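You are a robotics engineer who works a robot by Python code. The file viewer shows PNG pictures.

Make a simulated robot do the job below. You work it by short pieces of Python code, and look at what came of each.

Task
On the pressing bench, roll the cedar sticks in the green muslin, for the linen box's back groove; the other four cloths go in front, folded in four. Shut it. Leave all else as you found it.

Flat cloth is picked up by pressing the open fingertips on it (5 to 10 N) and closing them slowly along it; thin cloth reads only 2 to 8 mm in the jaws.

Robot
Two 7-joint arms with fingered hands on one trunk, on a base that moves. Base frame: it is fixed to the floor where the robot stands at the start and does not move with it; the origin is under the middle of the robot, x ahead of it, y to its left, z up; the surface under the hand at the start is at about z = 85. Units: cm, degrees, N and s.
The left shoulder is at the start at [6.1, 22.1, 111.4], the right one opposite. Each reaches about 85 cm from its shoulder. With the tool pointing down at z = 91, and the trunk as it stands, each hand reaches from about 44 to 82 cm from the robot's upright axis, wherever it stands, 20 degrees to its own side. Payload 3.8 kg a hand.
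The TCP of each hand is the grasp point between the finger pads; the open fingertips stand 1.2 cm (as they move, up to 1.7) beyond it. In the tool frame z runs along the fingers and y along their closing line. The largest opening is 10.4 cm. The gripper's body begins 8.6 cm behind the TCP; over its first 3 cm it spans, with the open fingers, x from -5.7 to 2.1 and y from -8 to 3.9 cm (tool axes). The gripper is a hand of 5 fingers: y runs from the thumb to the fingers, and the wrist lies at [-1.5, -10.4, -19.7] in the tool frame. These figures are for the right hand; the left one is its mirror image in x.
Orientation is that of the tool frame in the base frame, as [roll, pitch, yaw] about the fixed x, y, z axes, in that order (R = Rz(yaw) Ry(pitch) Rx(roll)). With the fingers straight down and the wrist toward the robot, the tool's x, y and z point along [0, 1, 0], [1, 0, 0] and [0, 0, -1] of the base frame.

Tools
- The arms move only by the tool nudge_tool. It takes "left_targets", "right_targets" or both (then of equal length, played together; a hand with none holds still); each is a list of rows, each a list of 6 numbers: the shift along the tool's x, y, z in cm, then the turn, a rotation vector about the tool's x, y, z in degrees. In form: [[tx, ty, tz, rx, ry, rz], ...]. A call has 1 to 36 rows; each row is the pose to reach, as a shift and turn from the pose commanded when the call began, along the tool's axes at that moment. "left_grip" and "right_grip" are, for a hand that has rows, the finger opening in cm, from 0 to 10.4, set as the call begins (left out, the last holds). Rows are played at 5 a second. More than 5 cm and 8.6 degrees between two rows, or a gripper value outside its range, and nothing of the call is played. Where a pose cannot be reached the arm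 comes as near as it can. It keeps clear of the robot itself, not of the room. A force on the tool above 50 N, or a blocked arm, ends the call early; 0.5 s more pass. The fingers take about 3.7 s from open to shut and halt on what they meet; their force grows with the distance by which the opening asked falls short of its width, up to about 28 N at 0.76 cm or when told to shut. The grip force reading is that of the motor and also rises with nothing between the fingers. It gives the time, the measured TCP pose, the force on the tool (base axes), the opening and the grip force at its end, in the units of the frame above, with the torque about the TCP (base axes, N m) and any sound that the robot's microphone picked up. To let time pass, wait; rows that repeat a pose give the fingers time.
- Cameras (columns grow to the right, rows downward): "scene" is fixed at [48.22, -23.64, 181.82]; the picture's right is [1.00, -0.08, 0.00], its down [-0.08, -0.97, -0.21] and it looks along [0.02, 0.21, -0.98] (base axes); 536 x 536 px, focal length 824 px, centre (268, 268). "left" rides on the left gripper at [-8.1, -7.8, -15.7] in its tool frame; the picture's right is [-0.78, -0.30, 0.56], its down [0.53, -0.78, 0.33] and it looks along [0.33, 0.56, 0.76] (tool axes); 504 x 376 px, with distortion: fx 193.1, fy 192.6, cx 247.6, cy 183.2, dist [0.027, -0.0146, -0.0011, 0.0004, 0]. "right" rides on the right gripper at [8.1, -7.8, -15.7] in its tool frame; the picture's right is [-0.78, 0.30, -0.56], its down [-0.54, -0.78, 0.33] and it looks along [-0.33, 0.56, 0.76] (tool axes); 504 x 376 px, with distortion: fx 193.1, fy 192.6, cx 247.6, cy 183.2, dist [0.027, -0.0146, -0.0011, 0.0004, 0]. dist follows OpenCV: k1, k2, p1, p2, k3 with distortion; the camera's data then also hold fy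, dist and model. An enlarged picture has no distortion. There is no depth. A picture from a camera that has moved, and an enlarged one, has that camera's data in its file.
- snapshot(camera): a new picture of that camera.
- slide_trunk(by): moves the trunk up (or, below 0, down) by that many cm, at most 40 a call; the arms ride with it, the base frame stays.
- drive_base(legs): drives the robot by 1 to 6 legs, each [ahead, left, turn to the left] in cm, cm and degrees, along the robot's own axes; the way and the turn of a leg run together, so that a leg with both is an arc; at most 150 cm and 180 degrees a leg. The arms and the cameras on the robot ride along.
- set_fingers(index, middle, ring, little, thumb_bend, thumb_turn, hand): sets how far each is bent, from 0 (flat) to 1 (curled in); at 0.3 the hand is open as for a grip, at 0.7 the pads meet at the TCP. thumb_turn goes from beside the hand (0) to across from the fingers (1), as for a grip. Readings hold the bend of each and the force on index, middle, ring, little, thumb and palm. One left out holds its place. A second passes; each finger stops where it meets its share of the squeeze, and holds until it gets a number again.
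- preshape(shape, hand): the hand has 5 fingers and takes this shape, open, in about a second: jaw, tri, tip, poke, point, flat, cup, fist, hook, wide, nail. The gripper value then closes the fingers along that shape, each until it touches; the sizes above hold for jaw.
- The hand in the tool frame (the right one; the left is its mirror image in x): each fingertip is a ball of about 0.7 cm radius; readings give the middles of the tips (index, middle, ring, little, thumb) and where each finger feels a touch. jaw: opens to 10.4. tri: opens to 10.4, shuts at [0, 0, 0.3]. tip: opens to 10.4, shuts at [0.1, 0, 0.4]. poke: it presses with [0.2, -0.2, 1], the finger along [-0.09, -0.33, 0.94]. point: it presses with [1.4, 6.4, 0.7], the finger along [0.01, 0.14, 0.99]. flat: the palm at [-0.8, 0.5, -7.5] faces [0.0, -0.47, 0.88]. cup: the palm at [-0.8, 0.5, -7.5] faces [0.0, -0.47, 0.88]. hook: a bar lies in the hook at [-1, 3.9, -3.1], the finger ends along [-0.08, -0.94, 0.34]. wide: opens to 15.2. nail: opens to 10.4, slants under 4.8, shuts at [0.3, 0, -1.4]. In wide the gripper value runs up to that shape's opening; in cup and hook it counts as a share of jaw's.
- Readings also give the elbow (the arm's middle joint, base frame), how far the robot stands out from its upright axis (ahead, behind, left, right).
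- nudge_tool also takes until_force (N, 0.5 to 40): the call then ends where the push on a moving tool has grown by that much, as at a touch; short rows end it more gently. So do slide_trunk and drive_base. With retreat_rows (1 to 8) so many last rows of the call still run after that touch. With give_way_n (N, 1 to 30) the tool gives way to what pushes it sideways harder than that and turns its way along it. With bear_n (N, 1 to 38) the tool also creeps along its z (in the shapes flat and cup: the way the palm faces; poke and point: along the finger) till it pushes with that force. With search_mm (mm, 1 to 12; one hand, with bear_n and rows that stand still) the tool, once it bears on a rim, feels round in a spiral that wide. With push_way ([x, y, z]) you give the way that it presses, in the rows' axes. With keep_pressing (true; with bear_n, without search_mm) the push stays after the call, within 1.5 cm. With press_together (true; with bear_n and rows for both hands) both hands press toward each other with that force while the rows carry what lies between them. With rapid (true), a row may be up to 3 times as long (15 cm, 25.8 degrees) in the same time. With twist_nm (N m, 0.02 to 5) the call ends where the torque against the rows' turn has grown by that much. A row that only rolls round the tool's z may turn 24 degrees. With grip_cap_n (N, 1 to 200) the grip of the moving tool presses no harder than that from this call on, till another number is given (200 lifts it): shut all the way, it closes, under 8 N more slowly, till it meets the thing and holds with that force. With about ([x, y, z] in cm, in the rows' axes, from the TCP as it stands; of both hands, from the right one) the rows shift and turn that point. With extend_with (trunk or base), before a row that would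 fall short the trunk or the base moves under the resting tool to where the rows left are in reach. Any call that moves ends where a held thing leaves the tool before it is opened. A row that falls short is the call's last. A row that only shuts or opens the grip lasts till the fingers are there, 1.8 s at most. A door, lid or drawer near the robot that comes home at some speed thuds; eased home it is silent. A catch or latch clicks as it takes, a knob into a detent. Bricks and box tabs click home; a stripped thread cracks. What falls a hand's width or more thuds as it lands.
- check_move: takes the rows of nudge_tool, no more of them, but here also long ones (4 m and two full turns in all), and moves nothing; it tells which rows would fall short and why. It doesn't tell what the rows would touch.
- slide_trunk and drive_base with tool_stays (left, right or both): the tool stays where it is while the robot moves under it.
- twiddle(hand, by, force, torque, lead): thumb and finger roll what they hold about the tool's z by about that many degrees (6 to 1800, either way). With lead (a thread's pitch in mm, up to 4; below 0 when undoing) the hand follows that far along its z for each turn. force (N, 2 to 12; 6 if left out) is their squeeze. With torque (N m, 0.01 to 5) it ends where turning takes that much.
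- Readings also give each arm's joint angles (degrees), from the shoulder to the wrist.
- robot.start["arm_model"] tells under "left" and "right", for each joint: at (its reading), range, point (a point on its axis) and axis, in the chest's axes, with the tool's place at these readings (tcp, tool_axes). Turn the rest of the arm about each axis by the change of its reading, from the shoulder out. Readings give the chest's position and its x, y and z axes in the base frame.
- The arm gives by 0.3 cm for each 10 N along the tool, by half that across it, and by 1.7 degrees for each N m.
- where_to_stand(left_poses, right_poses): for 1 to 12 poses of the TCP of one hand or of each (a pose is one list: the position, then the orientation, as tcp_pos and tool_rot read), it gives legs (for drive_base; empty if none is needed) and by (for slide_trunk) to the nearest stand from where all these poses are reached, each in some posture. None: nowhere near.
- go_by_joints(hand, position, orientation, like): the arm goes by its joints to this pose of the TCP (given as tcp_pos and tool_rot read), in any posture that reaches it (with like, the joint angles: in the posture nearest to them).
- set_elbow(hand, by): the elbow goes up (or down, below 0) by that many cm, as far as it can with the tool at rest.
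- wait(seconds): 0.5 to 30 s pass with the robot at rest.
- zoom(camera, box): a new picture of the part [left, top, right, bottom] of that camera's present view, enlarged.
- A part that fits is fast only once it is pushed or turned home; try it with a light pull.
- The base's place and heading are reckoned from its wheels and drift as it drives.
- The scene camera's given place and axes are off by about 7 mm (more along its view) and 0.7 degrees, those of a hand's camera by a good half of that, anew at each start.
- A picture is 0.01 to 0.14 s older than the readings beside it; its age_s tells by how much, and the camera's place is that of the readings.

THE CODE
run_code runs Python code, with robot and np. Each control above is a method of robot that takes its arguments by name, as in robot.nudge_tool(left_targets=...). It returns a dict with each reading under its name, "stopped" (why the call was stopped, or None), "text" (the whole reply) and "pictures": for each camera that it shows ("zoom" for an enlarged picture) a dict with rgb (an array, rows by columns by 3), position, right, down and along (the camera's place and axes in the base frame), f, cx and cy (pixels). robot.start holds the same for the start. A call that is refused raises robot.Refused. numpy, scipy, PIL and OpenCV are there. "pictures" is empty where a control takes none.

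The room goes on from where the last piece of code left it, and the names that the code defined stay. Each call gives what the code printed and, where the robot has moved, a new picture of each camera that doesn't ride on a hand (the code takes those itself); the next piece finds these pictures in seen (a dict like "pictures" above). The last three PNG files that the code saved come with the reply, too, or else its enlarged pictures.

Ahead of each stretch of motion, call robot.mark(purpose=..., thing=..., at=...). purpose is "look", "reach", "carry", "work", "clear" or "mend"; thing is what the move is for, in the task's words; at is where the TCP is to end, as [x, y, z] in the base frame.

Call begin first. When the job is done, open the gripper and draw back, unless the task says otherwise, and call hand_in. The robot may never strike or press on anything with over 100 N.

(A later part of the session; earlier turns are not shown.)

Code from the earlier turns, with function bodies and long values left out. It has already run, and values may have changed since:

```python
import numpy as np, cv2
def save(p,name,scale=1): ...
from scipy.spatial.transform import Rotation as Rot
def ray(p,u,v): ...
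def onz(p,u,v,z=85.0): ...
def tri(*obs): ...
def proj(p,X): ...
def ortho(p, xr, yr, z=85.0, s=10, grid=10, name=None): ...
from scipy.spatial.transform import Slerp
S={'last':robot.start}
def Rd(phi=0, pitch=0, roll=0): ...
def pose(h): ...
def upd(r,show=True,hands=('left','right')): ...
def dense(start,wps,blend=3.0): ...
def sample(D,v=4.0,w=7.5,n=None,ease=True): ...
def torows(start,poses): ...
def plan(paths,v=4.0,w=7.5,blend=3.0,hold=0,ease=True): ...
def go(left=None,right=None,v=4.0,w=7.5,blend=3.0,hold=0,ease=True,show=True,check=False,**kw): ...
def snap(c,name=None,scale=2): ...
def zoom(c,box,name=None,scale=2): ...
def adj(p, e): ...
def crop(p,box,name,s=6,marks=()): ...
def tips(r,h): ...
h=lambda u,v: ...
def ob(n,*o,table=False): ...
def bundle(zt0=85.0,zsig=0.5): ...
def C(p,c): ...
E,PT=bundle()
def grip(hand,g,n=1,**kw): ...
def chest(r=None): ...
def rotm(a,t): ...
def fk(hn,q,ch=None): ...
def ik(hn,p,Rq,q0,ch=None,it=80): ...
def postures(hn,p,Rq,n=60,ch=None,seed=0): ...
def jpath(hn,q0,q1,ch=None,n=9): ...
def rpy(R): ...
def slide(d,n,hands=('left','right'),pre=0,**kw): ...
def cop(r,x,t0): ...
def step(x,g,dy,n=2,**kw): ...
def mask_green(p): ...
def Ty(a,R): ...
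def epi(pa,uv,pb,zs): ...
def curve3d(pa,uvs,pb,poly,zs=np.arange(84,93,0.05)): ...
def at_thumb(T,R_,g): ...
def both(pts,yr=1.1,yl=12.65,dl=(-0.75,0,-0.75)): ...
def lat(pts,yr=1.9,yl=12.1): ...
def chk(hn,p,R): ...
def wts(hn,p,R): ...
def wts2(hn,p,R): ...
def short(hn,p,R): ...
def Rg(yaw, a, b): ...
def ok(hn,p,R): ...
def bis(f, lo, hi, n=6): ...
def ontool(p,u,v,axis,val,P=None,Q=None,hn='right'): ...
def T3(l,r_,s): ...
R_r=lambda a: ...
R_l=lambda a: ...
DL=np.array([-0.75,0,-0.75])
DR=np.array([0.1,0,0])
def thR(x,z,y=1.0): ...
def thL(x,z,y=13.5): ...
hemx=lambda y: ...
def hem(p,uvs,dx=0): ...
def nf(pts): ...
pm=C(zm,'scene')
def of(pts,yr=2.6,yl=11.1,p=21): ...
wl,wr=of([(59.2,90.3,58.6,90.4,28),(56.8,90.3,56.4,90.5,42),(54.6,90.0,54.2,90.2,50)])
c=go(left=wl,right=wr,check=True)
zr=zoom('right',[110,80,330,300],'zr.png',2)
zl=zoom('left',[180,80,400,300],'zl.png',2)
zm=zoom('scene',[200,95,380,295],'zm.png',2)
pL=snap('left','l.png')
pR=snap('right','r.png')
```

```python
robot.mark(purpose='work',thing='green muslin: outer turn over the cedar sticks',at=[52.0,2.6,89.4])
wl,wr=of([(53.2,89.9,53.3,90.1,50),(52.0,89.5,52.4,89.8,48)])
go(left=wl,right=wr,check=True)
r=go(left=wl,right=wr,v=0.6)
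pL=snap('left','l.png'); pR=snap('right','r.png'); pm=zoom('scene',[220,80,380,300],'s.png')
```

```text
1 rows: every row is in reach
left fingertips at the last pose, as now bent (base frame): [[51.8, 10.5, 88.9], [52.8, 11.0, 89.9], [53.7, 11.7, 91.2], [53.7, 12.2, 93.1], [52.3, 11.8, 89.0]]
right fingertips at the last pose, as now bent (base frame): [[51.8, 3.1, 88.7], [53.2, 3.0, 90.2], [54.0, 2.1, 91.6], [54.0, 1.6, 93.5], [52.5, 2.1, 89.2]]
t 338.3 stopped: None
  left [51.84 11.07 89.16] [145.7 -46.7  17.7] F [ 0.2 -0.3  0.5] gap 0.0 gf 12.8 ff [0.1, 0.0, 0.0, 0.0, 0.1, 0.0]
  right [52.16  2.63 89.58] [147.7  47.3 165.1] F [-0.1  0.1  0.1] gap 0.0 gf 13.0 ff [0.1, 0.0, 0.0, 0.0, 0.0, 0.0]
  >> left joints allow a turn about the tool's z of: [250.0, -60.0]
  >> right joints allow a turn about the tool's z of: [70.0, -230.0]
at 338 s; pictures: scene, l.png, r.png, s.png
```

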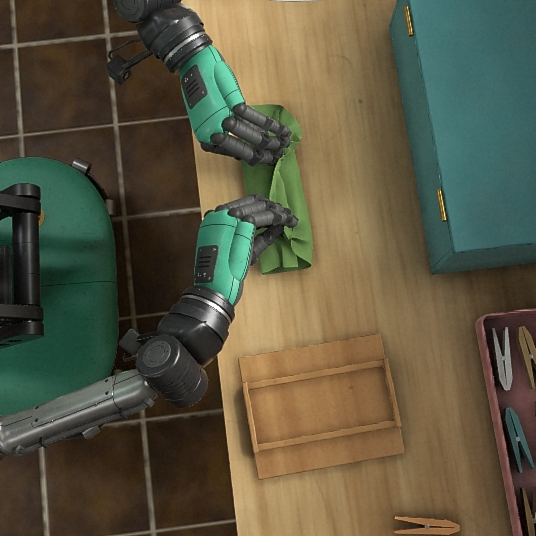

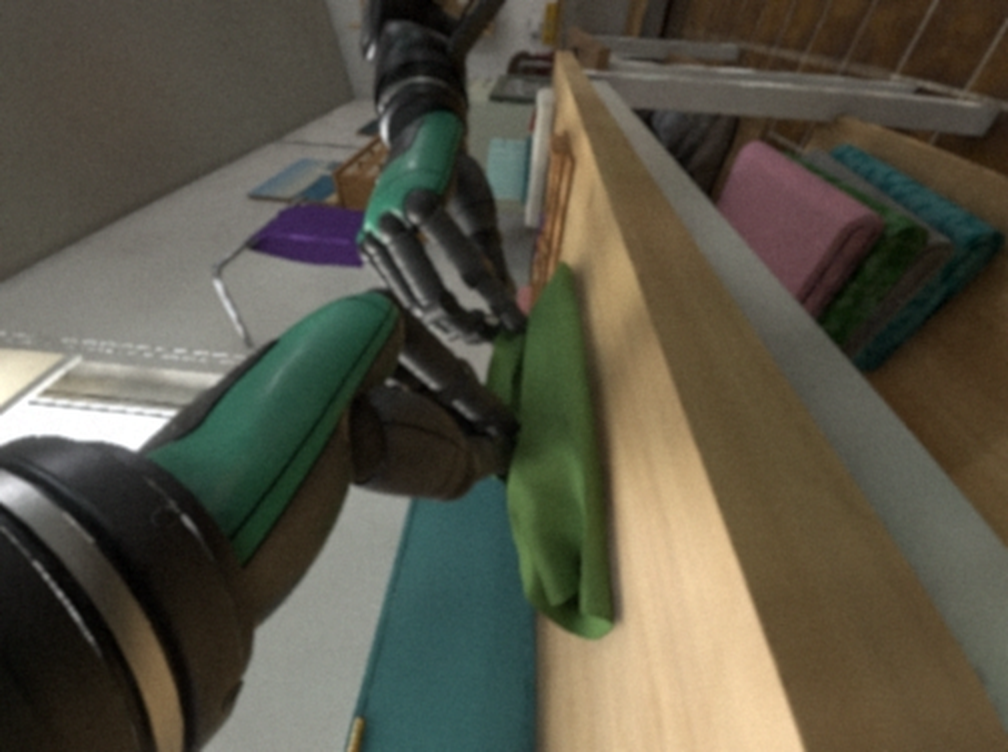

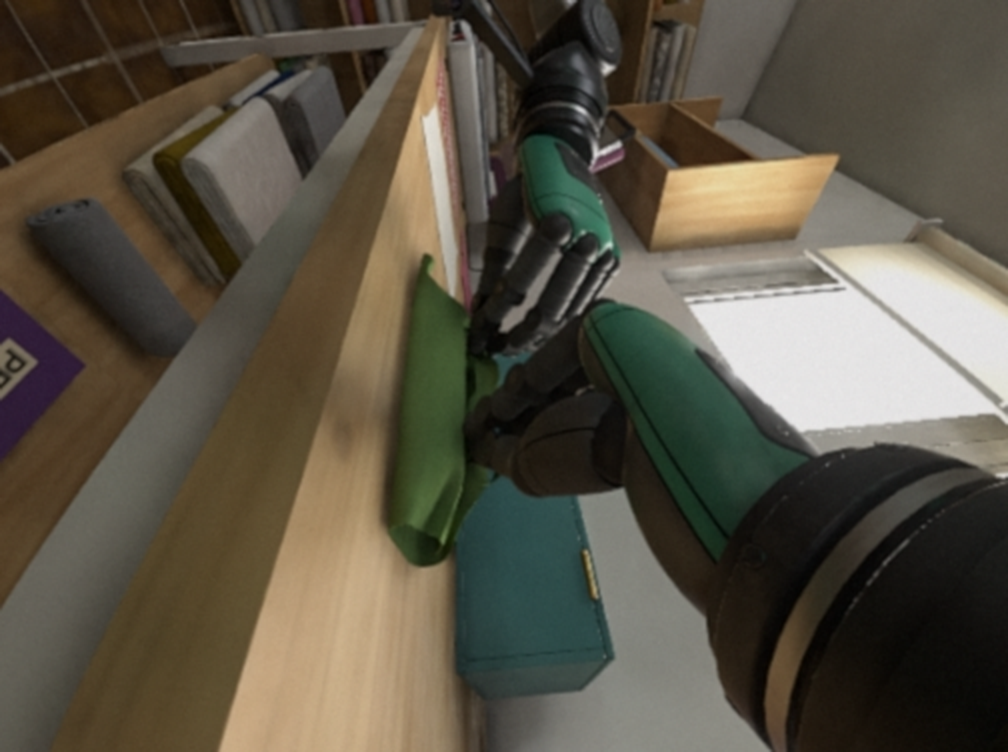

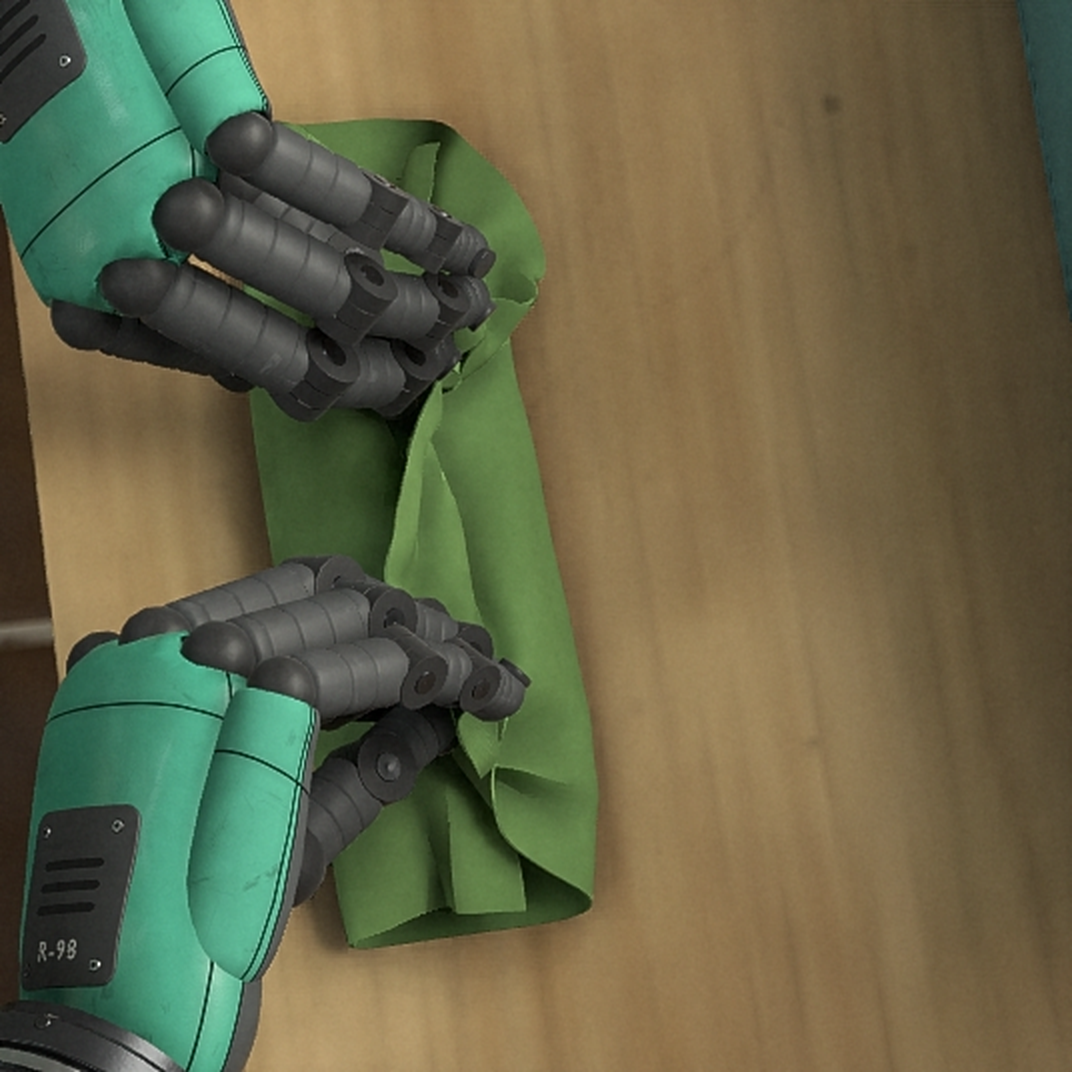

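```python
robot.mark(purpose='clear',thing='green muslin: let the outer hem fall over the roll',at=[48.0,13.0,92.0])
grip('left',2.2,4)
P,Q=pose('left')
r=go(left=[(P+[-2.0,0.3,0.9],Q),(P+[-5.0,2.0,2.8],Q)],v=0.9)
pL=snap('left','l.png'); pR=snap('right','r.png'); pm=zoom('scene',[200,80,380,300],'s.png')
```

```text
t 340.0 stopped: None
  left [51.86 11.07 89.16] [145.8 -46.7  17.7] F [ 0.2 -0.3  0.5] gap 2.21 gf 0.1 ff [0.1, 0.1, 0.0, 0.1, 0.0, 0.0]
  >> left joints allow a turn about the tool's z of: [250.0, -60.0]
t 342.3 stopped: None
  left [46.76 13.12 92.04] [145.8 -46.6  17.7] F [ 0.5 -0.2  0. ] gap 2.21 gf 0.1 ff [0.1, 0.0, 0.0, 0.0, 0.0, 0.0]
  >> left joints allow a turn about the tool's z of: [250.0, -60.0]
at 342 s; pictures: scene, l.png, r.png, s.png
```

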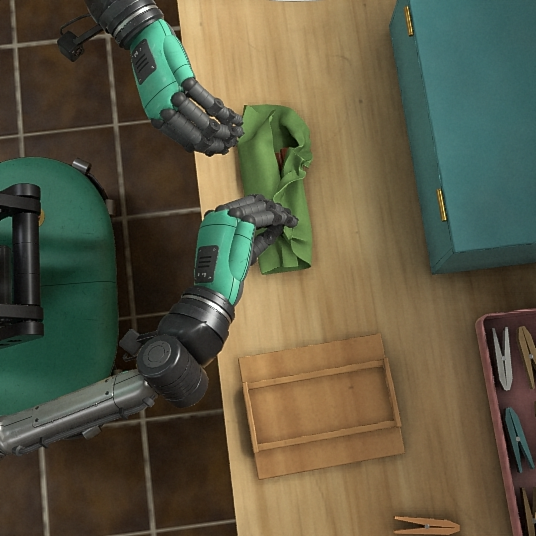

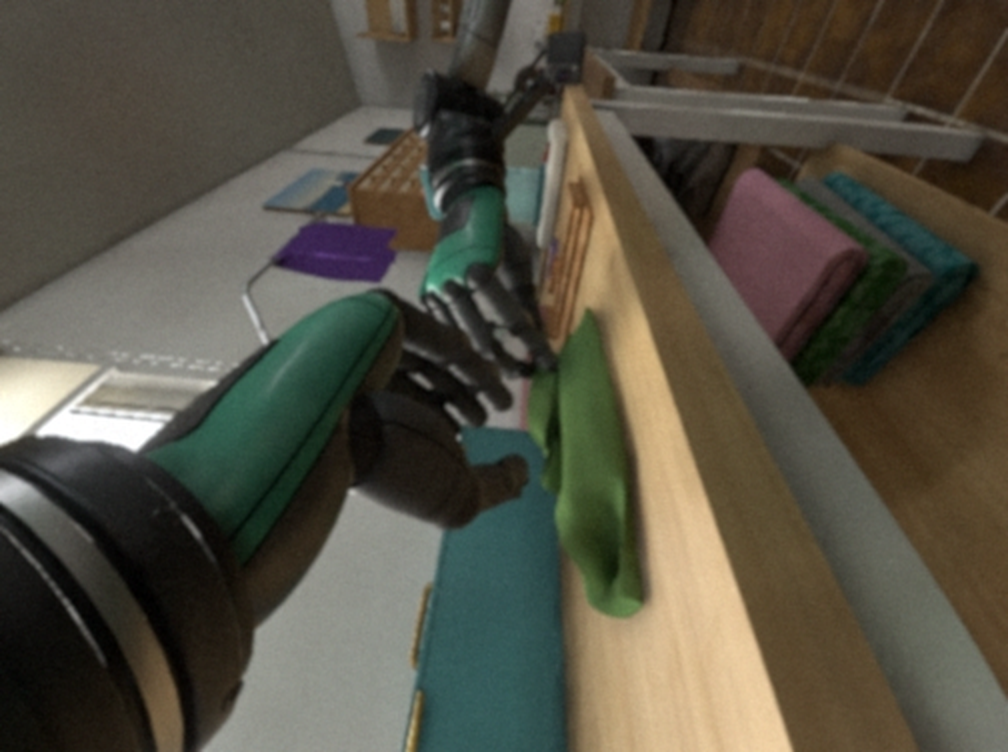

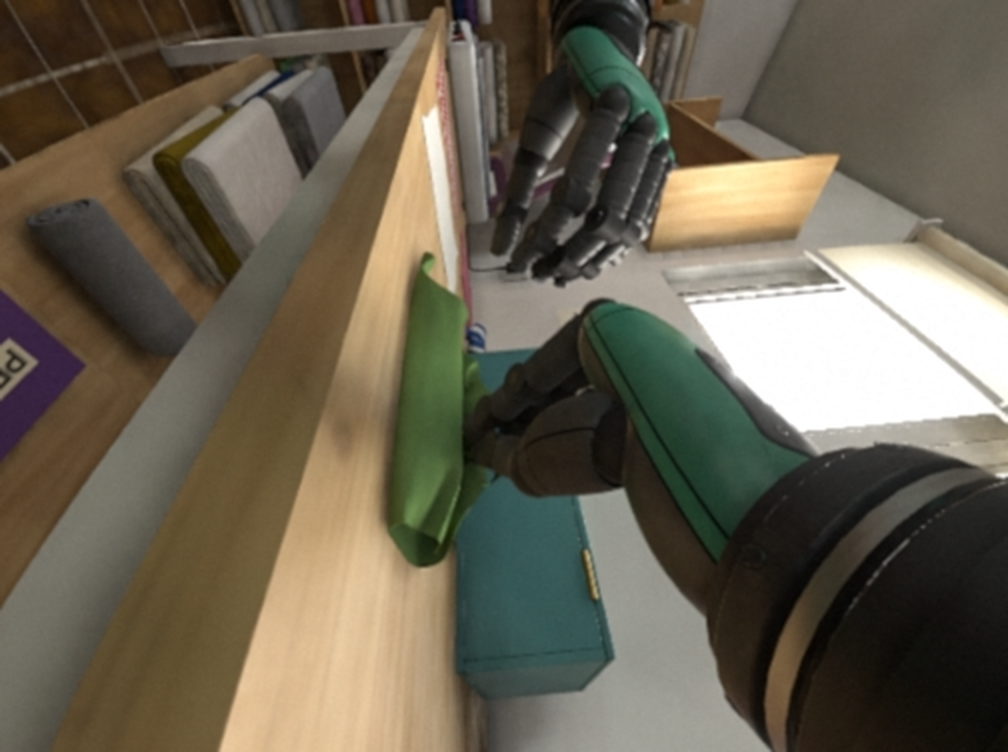

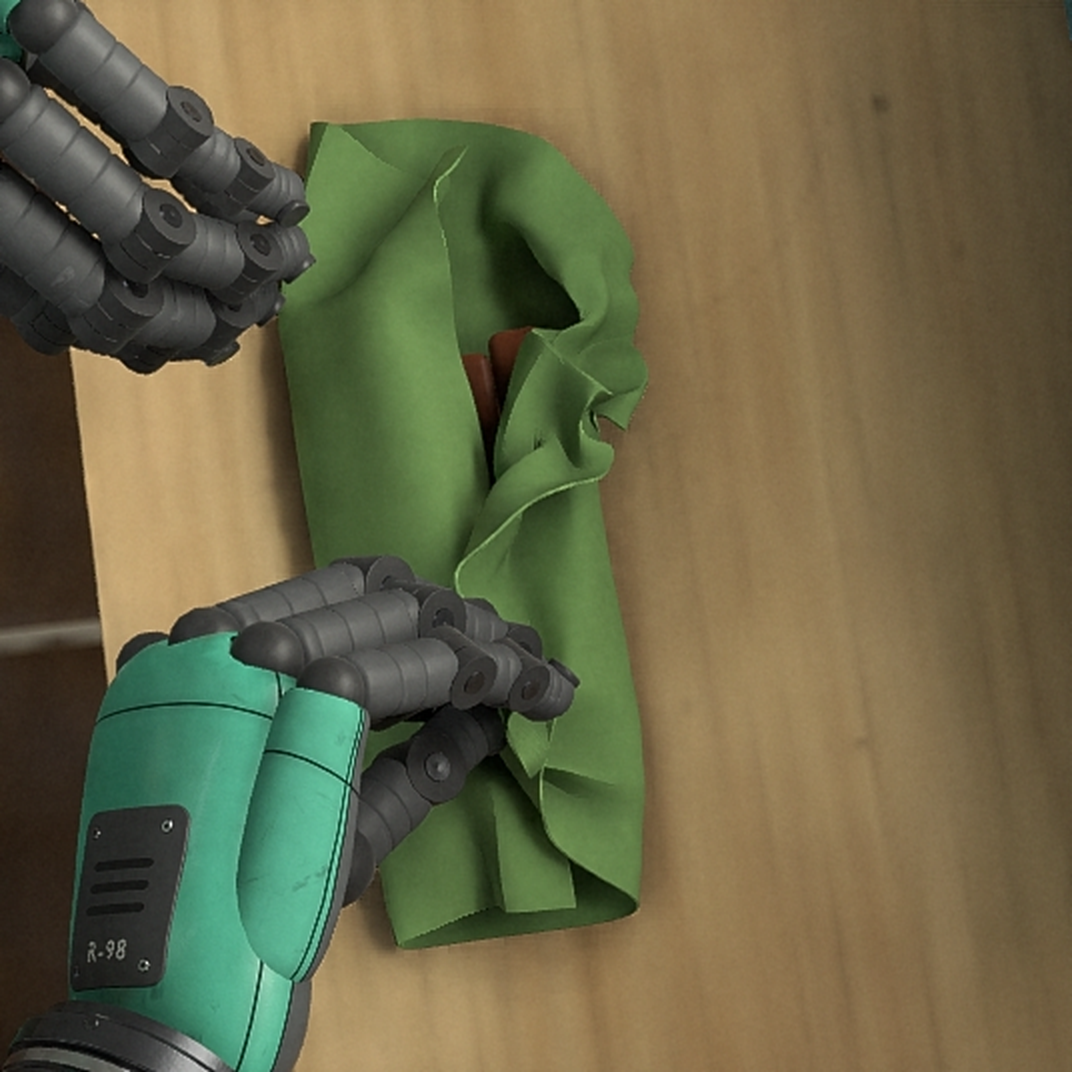

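```python
pm=zoom('scene',[245,100,335,190],'s.png')
zl=zoom('left',[240,150,340,320],'l.png')
zr=zoom('right',[180,110,270,290],'r.png')
print({k:(v if k!='rgb' else v.shape) for k,v in zl.items()})
```

```text
{'position': array([30.9 , 24.13, 92.03]), 'right': array([-0.05, -0.09, -0.99]), 'down': array([ 0.7,  0.7, -0.1]), 'along': array([ 0.71, -0.71,  0.02]), 'f': 429.1, 'cx': 158.4, 'cy': 73.8, 'age_s': 0.122, 'rgb': (376, 504, 3)}
at 342 s; pictures: s.png, l.png, r.png
```

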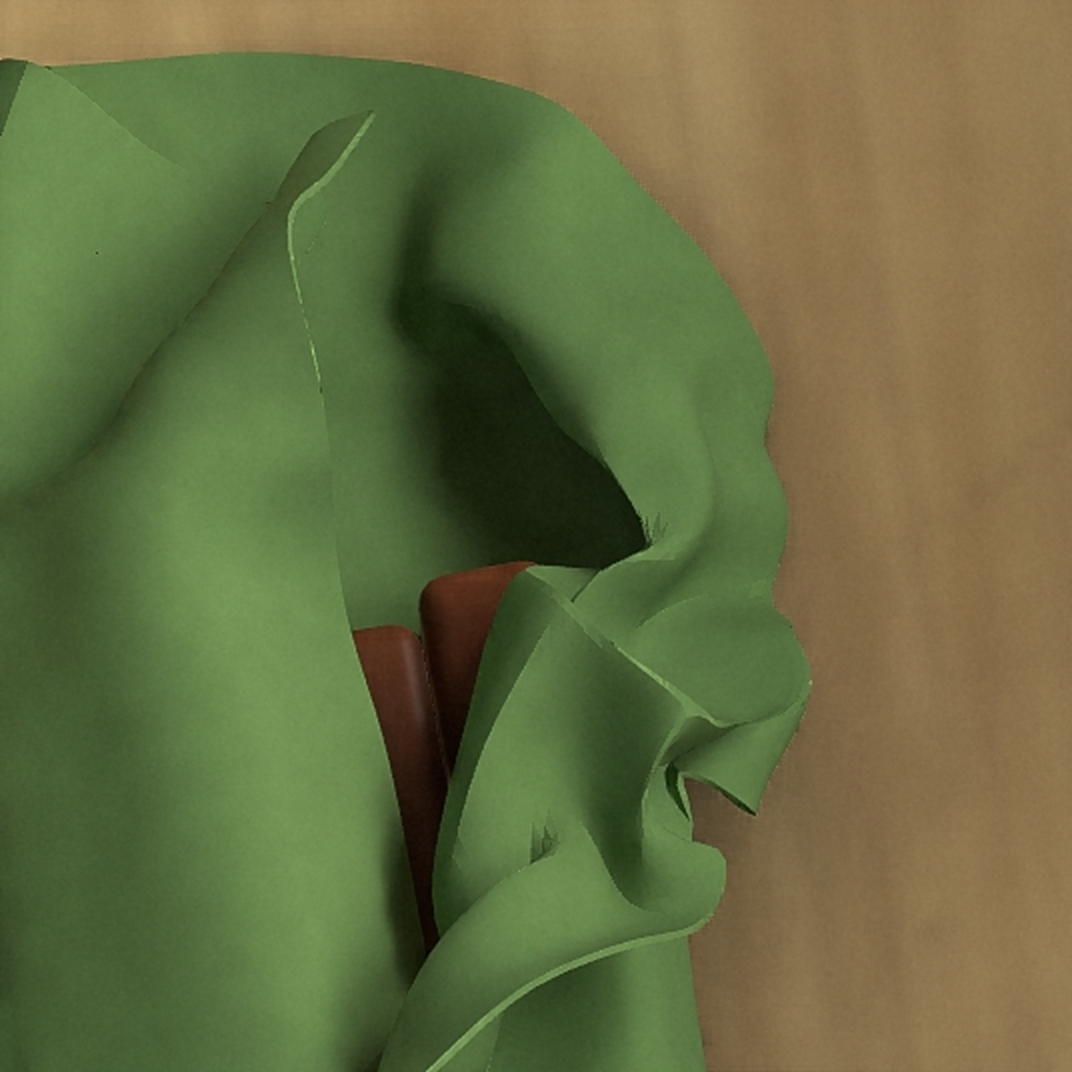

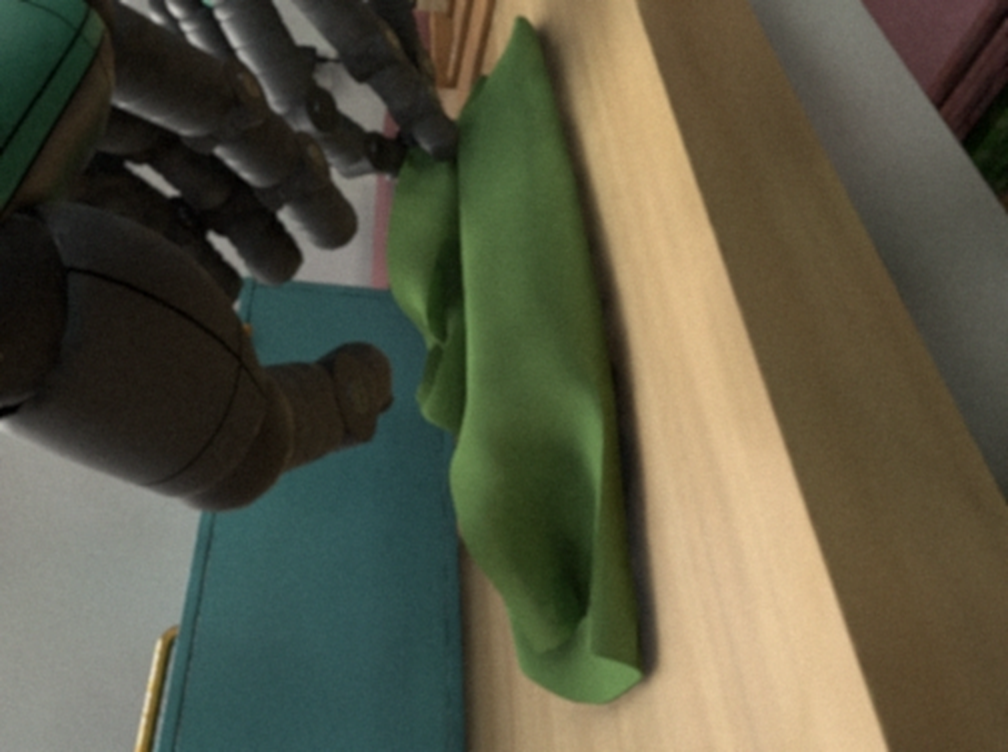

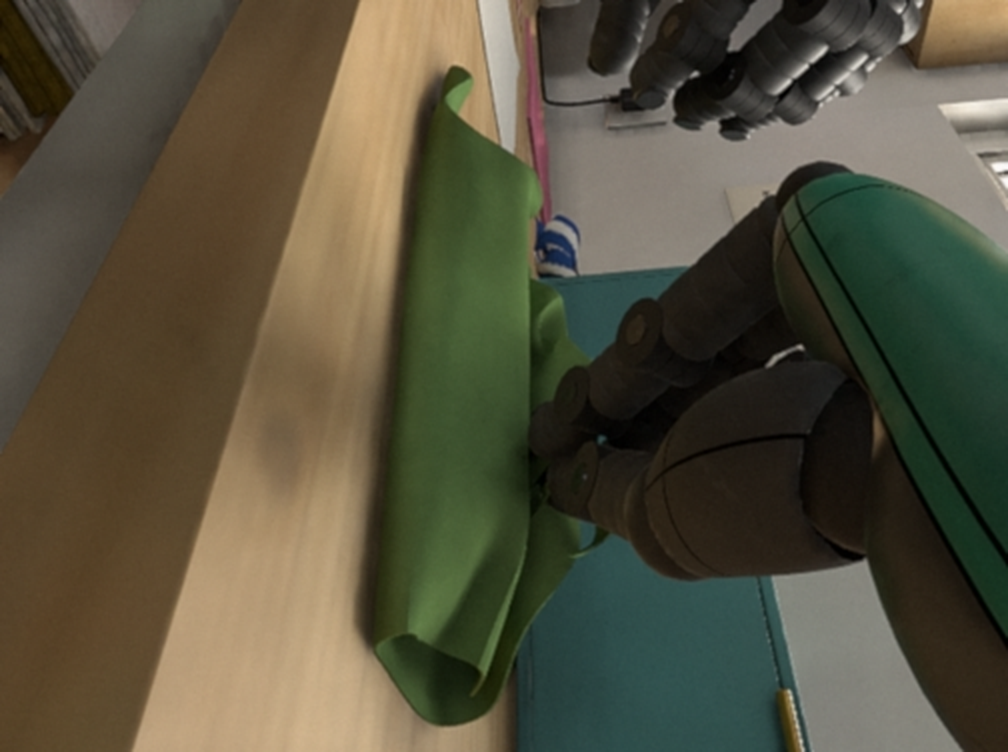

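```python
for n,(u,v) in dict(pocket=(520,430),hem1=(770,380),hem2=(790,520),corner=(755,812),tang=(580,600),pe=(600,460),A=(390,628),B1=(422,595),B2=(535,565),ih=(350,620),ihc=(372,112),nearfold=(0,60)).items():
    print(n,[onz(pm,u/2,v/2,z).round(2) for z in (85.3,86.5,87.8)])
for yaw in (0,-10,-20):
    print(yaw,short('left',[55.6,15,86.5],Rd(yaw,0)),short('left',[55.6,15,93],Rd(yaw,0)),short('left',[60,18,88],Rd(yaw,0)))
print(S['last']['left_elbow'] if 'left_elbow' in S['last'] else list(S['last'].keys()))
```

```text
pocket [array([53.78, 13.23, 85.3 ]), array([53.71, 12.77, 86.5 ]), array([53.64, 12.27, 87.8 ])]
hem1 [array([56.42, 13.57, 85.3 ]), array([56.32, 13.1 , 86.5 ]), array([56.21, 12.6 , 87.8 ])]
hem2 [array([56.49, 12.02, 85.3 ]), array([56.39, 11.57, 86.5 ]), array([56.28, 11.09, 87.8 ])]
corner [array([55.84,  8.88, 85.3 ]), array([55.74,  8.47, 86.5 ]), array([55.64,  8.03, 87.8 ])]
tang [array([54.24, 11.32, 85.3 ]), array([54.16, 10.89, 86.5 ]), array([54.08, 10.41, 87.8 ])]
pe [array([54.58, 12.83, 85.3 ]), array([54.5 , 12.38, 86.5 ]), array([54.42, 11.89, 87.8 ])]
A [array([52.25, 11.17, 85.3 ]), array([52.2 , 10.74, 86.5 ]), array([52.15, 10.27, 87.8 ])]
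B1 [array([52.61, 11.51, 85.3 ]), array([52.56, 11.07, 86.5 ]), array([52.5, 10.6, 87.8])]
B2 [array([53.81, 11.74, 85.3 ]), array([53.74, 11.3 , 86.5 ]), array([53.66, 10.82, 87.8 ])]
ih [array([51.84, 11.29, 85.3 ]), array([51.8 , 10.86, 86.5 ]), array([51.75, 10.39, 87.8 ])]
ihc [array([52.54, 16.87, 85.3 ]), array([52.48, 16.36, 86.5 ]), array([52.42, 15.82, 87.8 ])]
nearfold [array([48.69, 17.76, 85.3 ]), array([48.69, 17.25, 86.5 ]), array([48.68, 16.69, 87.8 ])]
0 OK OK OK
-10 OK OK OK
-20 OK OK OK
[9.6, 51.02, 95.9]
at 342 s; pictures: scene
```

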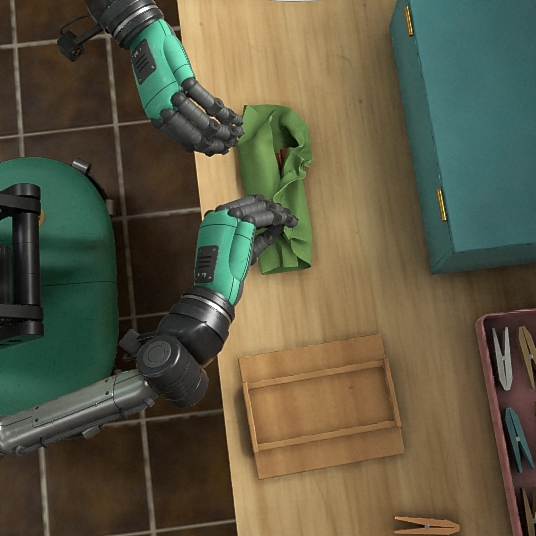

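```python
print(E)
pmc=C(pm,'scene')
for n,(u,v) in dict(pocket=(520,430),hem1=(770,380),hem2=(790,520),corner=(755,812),tang=(580,600),pe=(600,460),A=(390,628),B1=(422,595),B2=(535,565),ih=(350,620),ihc=(372,112),nearfold=(0,60)).items():
    print(n,[onz(pmc,u/2,v/2,z).round(2) for z in (85.3,86.5,87.8)])
def SS(box,name='s.png'): return C(zoom('scene',box,name),'scene')
def LL(name='l.png'): return C(snap('left',name),'left')
def RR_(name='r.png'): return C(snap('right',name),'right')
```

```text
{'scene': array([-0.16, -0.08,  0.6 ,  0.82,  0.82, -0.24]), 'left': array([-0.08,  0.03, -0.14, -0.13,  0.01, -0.77]), 'right': array([ 0.27, -0.07, -0.19, -0.27, -0.35, -0.08])}
pocket [array([55.14, 14.72, 85.3 ]), array([55.05, 14.24, 86.5 ]), array([54.95, 13.72, 87.8 ])]
hem1 [array([57.78, 15.08, 85.3 ]), array([57.66, 14.59, 86.5 ]), array([57.53, 14.07, 87.8 ])]
hem2 [array([57.85, 13.52, 85.3 ]), array([57.73, 13.05, 86.5 ]), array([57.6 , 12.55, 87.8 ])]
corner [array([57.2 , 10.36, 85.3 ]), array([57.08,  9.93, 86.5 ]), array([56.96,  9.48, 87.8 ])]
tang [array([55.6, 12.8, 85.3]), array([55.5 , 12.35, 86.5 ]), array([55.4 , 11.86, 87.8 ])]
pe [array([55.94, 14.32, 85.3 ]), array([55.84, 13.85, 86.5 ]), array([55.73, 13.34, 87.8 ])]
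A [array([53.61, 12.64, 85.3 ]), array([53.54, 12.19, 86.5 ]), array([53.46, 11.7 , 87.8 ])]
B1 [array([53.97, 12.98, 85.3 ]), array([53.89, 12.52, 86.5 ]), array([53.81, 12.03, 87.8 ])]
B2 [array([55.16, 13.22, 85.3 ]), array([55.08, 12.76, 86.5 ]), array([54.98, 12.26, 87.8 ])]
ih [array([53.2 , 12.76, 85.3 ]), array([53.14, 12.31, 86.5 ]), array([53.07, 11.82, 87.8 ])]
ihc [array([53.89, 18.37, 85.3 ]), array([53.82, 17.84, 86.5 ]), array([53.74, 17.28, 87.8 ])]
nearfold [array([50.04, 19.23, 85.3 ]), array([50.02, 18.7 , 86.5 ]), array([49.99, 18.12, 87.8 ])]
at 342 s; pictures: none, as the robot has not moved
```

```python
robot.mark(purpose='mend',thing='green muslin: free the caught corner',at=[56.5,14.8,86.4])
RLc=Rd(-12,0)
P,Q=pose('left')
wl=[(P+[4,2.5,3.0],Slerp([0,1],Rot.concatenate([Q,RLc]))(0.6)),([56.5,15.0,92.0],RLc)]
go(left=wl,check=True)
r=go(left=wl,v=2.0,w=6,left_grip=2.7)
pL=LL(); pm=SS([230,80,370,220]); pR=RR_()
zl=C(zoom('left',[200,150,400,330],'zl.png'),'left')
```

```text
14 rows: every row is in reach
left fingertips at the last pose, as now bent (base frame): [[58.2, 14.0, 91.6], [58.5, 15.7, 91.6], [58.9, 17.2, 92.0], [59.4, 18.7, 93.2], [54.7, 15.4, 91.7]]
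t 346.2 stopped: None
  left [56.5  14.97 91.96] [-179.7    0.    77.9] F [-0.3 -0.6  0.2] gap 2.6 gf 0.0 ff [0.0, 0.1, 0.0, 0.0, 0.1, 0.0]
  >> left joints allow a turn about the tool's z of: [110.0, -80.0]
at 346 s; pictures: scene, s.png, r.png, zl.png
```

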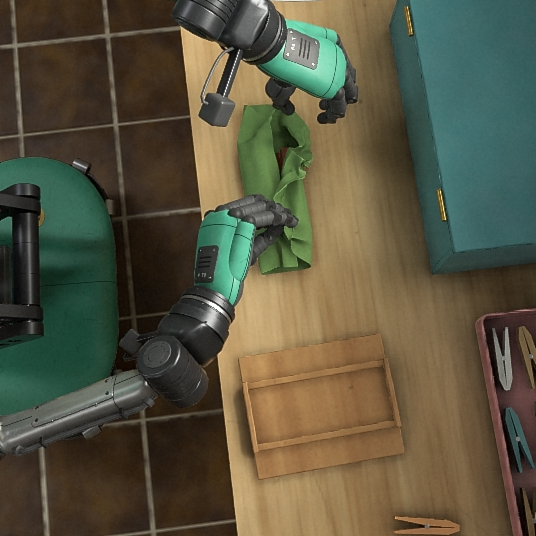

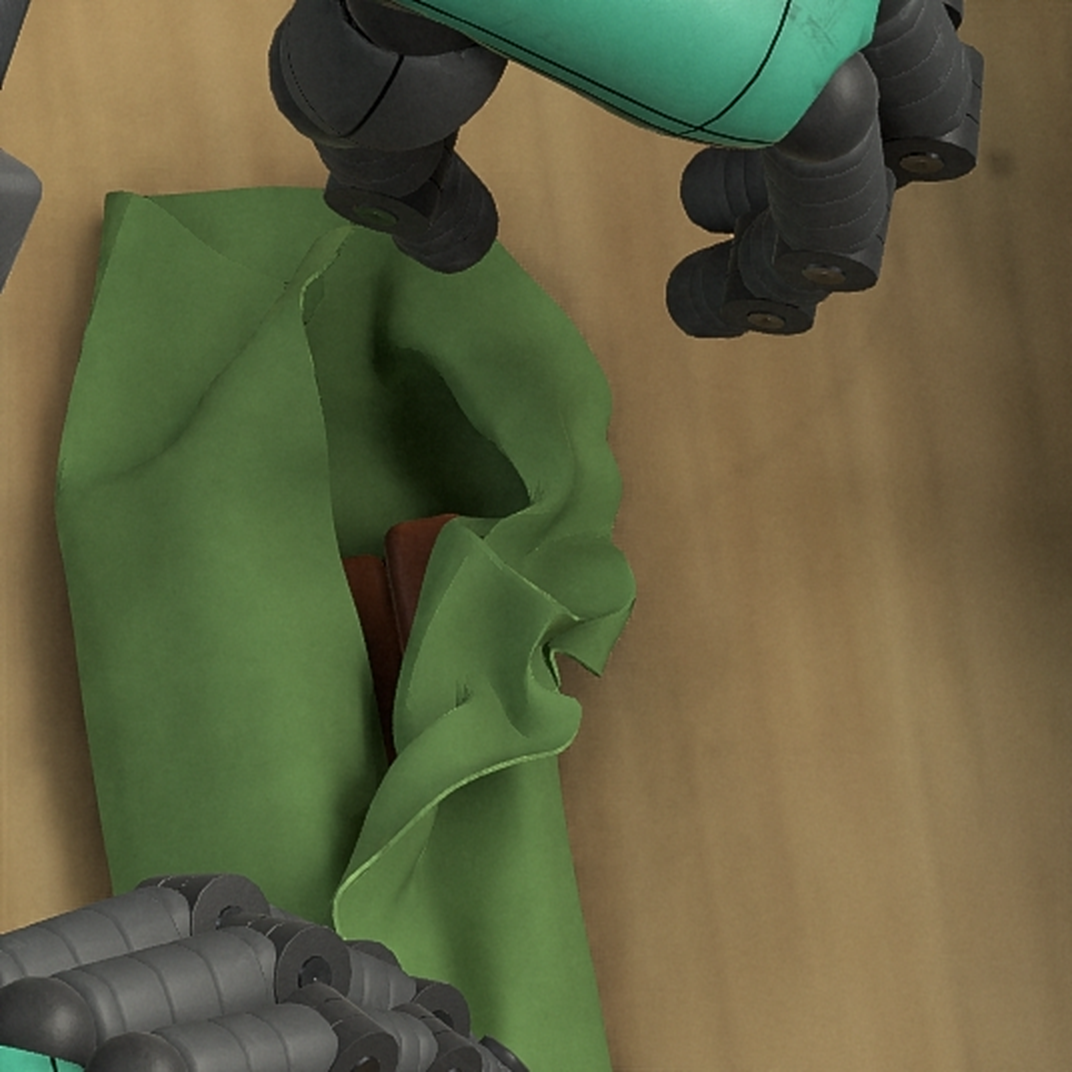

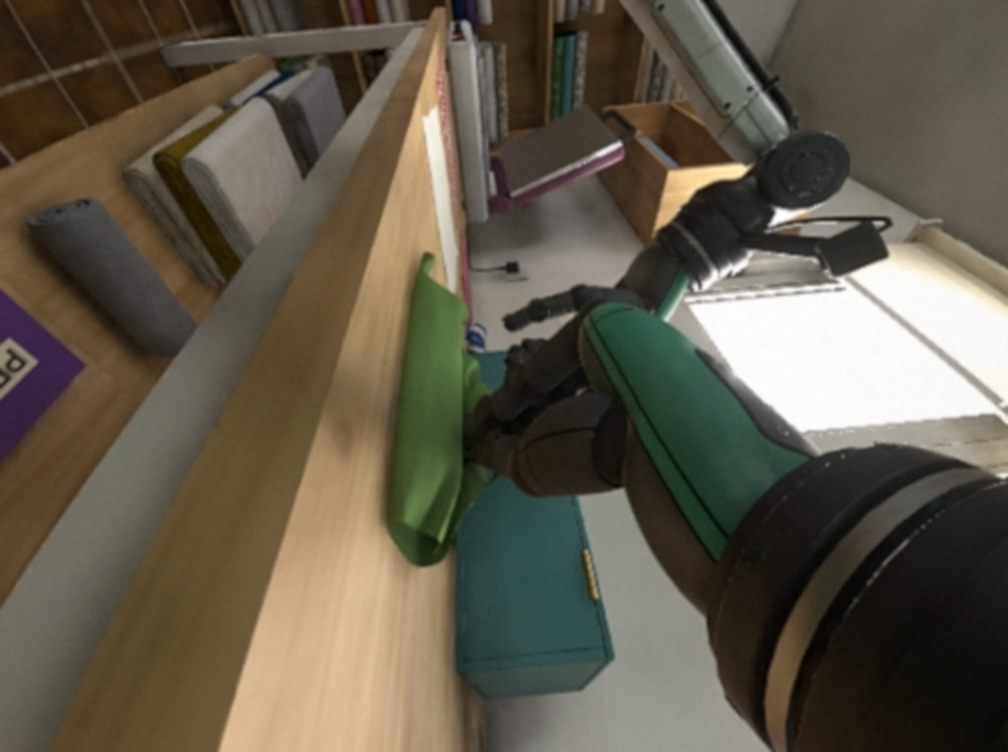

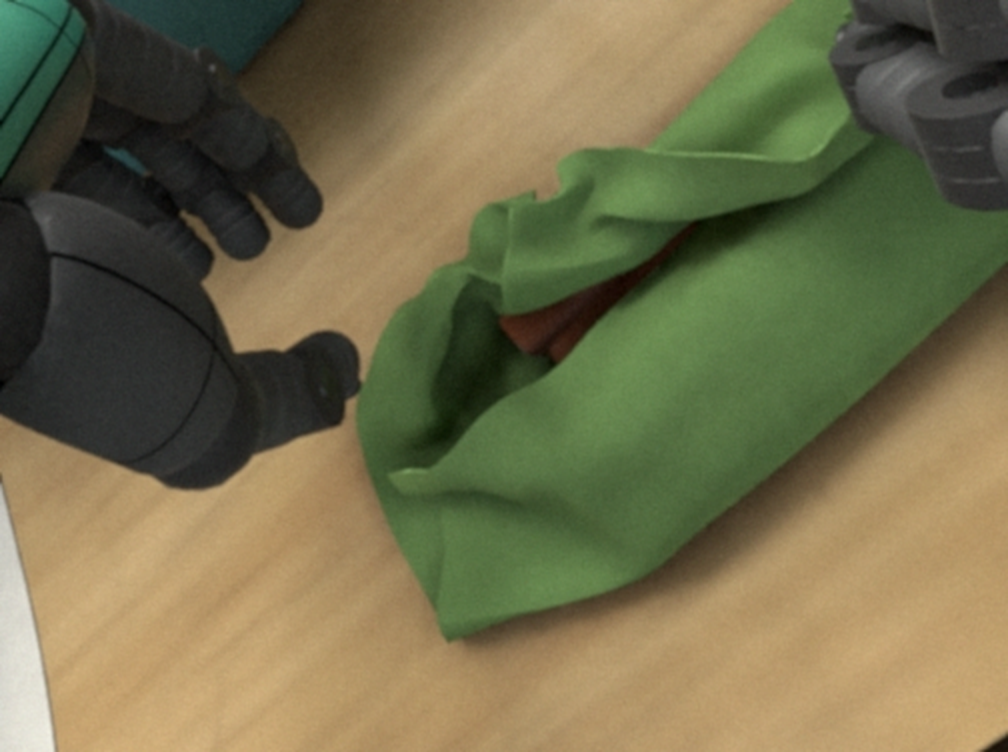

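```python
def T2(pa,a,pb,b): return tri((pa,a[0]/2,a[1]/2),(pb,b[0]/2,b[1]/2))
for n,(s_,l_) in dict(corner=((600,675),(535,192)),bump=((458,517),(503,315)),ihc=((347,227),(392,476)),nearf=((108,193),(448,640)),B1=((390,530),(530,350)),A2=((383,558),(552,348)),notch=((612,535),(468,262)),hemtop=((580,715),(575,152)),pe=((530,495),(468,280)),pk=((385,350),(425,445))).items():
    print(n,T2(pm,s_,zl,l_))
curve3d(pm,[(520,262),(560,310),(605,385),(620,480),(635,590)],zl,[(400,540),(365,450),(358,400),(385,325),(440,270),(468,260),(475,215),(495,203),(535,192)])
print('inner hem'); curve3d(pm,[(305,320),(325,430),(340,550),(365,640),(388,750)],zl,[(425,470),(490,408),(550,368),(620,305),(695,228)])
print('pocket edge'); curve3d(pm,[(420,352),(460,410),(505,450),(528,490)],zl,[(440,430),(435,385),(450,320),(468,282)])
```

```text
corner (array([56.97,  9.82, 86.43]), [0.18, 0.18])
bump (array([54.97, 12.69, 86.23]), [0.19, 0.19])
ihc (array([53.78, 18.36, 84.95]), [0.13, 0.13])
nearf (array([50.01, 20.82, 81.51]), [0.08, 0.08])
B1 (array([53.9 , 12.72, 85.88]), [0.16, 0.16])
A2 (array([53.71, 12.3 , 85.64]), [0.22, 0.22])
notch (array([57.59, 12.89, 84.36]), [0.2, 0.2])
hemtop (array([56.32,  8.42, 88.37]), [0.3, 0.3])
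pe (array([56.13, 12.77, 86.77]), [0.18, 0.18])
pk (array([54.43, 17.44, 82.71]), [0.2, 0.2])
(520, 262) [56.65 18.08 84.  ] 0.6
(560, 310) [57.24 17.19 84.  ] 0.7
(605, 385) [57.86 15.82 84.  ] 0.9
(620, 480) [57.94 14.11 84.1 ] 0.7
(635, 590) [57.95 11.98 84.7 ] 0.3
inner hem
(305, 320) [52.89 16.23 86.6 ] 1.0
(325, 430) [53.06 14.34 86.6 ] 0.2
(340, 550) [53.19 12.66 85.65] 0.1
(365, 640) [53.52 11.49 84.6 ] 0.2
(388, 750) [53.75  9.69 84.3 ] 0.7
pocket edge
(420, 352) [54.87 16.62 84.  ] 12.6
(460, 410) [55.38 15.24 84.8 ] 0.2
(505, 450) [56.09 14.69 84.3 ] 0.3
(528, 490) [56.34 13.68 85.05] 0.1
at 346 s; pictures: none, as the robot has not moved
```

```python
print(DL,DR)
RLt=Rd(-25,18)
T=np.array([57.15,15.0,86.1])+np.array([-0.55,0,-0.6])
p=at_thumb(T,RLt,2.6)
print(p)
wl=[(p+[0,0,3.0],RLt),(p+[0,0,1.6],RLt)]
go(left=wl,check=True)
r=go(left=wl,v=1.2,w=5)
pm=SS([230,80,370,220]); zl=C(zoom('left',[200,150,400,330],'zl.png'),'left')
print(tips(r,'left'))
```

```text
[-0.75  0.   -0.75] [0.1 0.  0. ]
[58.31 14.2  86.43]
5 rows: every row is in reach
left fingertips at the last pose, as now bent (base frame): [[60.0, 12.8, 88.3], [60.8, 14.3, 88.4], [61.3, 15.8, 88.7], [61.8, 17.2, 89.9], [56.7, 15.0, 87.1]]
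t 348.1 stopped: None
  left [58.37 14.23 88.01] [161.6  -0.1  65. ] F [ 0.2 -0.5  0.5] gap 2.6 gf 0.1 ff [0.1, 0.0, 0.1, 0.0, 0.0, 0.1]
  >> left joints allow a turn about the tool's z of: [150.0, -80.0]
[[60.03 12.79 88.29]
 [60.76 14.32 88.3 ]
 [61.36 15.77 88.66]
 [61.82 17.24 89.83]
 [56.63 14.96 86.94]]
at 348 s; pictures: scene, s.png, zl.png
```

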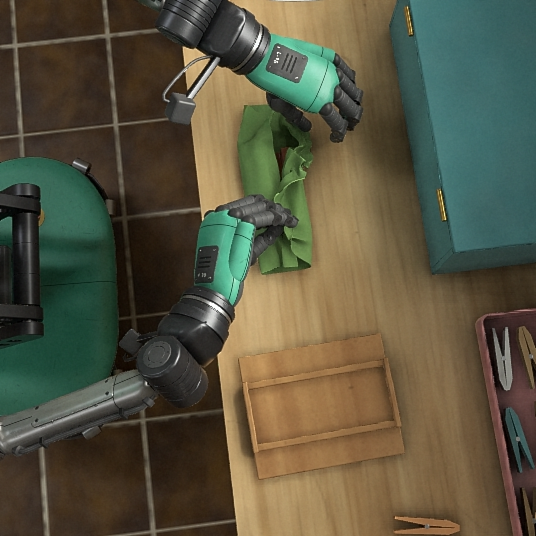

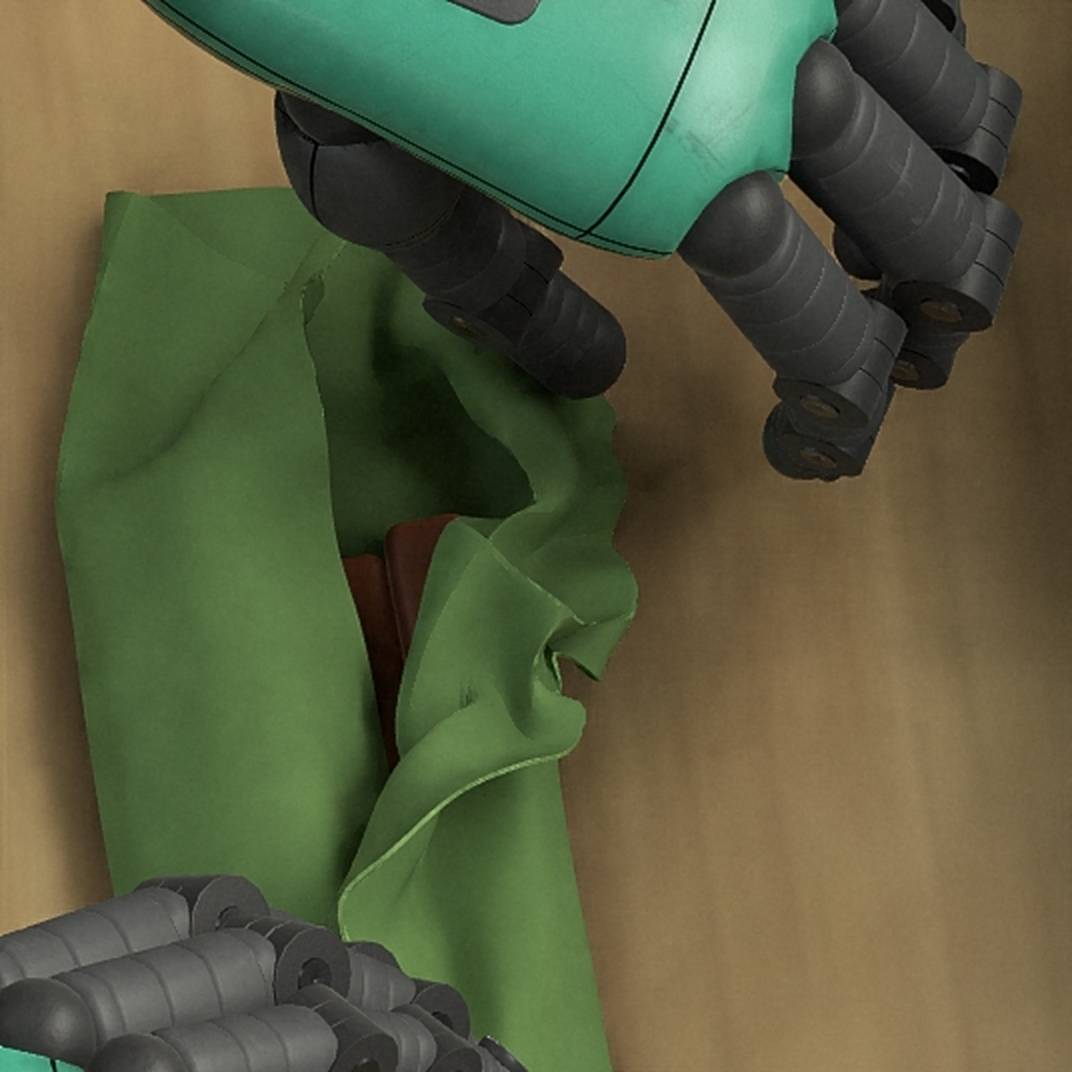

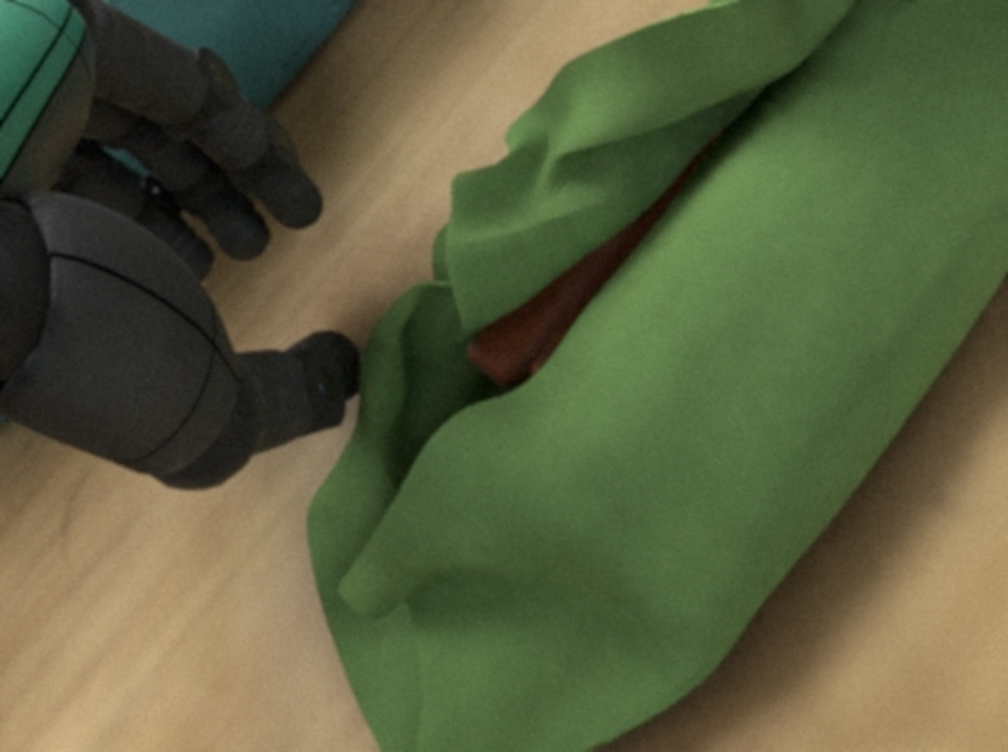

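```python
slide([-0.4,-0.25,-1.2],3,('left',))
r=slide([0,0,0],6,('left',),bear_n=8,push_way=list(map(float,pose('left')[1].inv().apply([0,0,-1]))))
pm=SS([230,80,370,220]); zl=C(zoom('left',[200,150,400,330],'zl.png'),'left')
print(tips(r,'left'))
```

```text
t 349.0 stopped: None
  left [58.02 13.93 86.82] [161.6  -0.1  65.1] F [ 0.  -0.4  0.9] gap 2.63 gf 0.0 ff [0.0, 0.0, 0.0, 0.1, 0.4, 0.0]
  >> left joints allow a turn about the tool's z of: [180.0, -80.0]
   torque left [0.07, 0.0, 0.06] [None, None, None, None, [-0.39, -2.43, 1.19]]
t 350.4 stopped: None
  left [57.94 13.93 86.85] [161.5  -0.1  65.1] F [-1.3  1.3  9.9] gap 2.41 gf 0.1 ff [0.0, 0.1, 0.0, 0.1, 8.6, 0.1]
  >> left joints allow a turn about the tool's z of: [150.0, -70.0]
   torque left [0.09, 0.23, -0.02] [None, None, None, None, [-0.25, -2.29, 1.23]]
[[59.6  12.5  87.13]
 [60.33 14.02 87.14]
 [60.93 15.47 87.5 ]
 [61.38 16.95 88.68]
 [56.22 14.66 85.95]]
at 350 s; pictures: scene, s.png, zl.png
```

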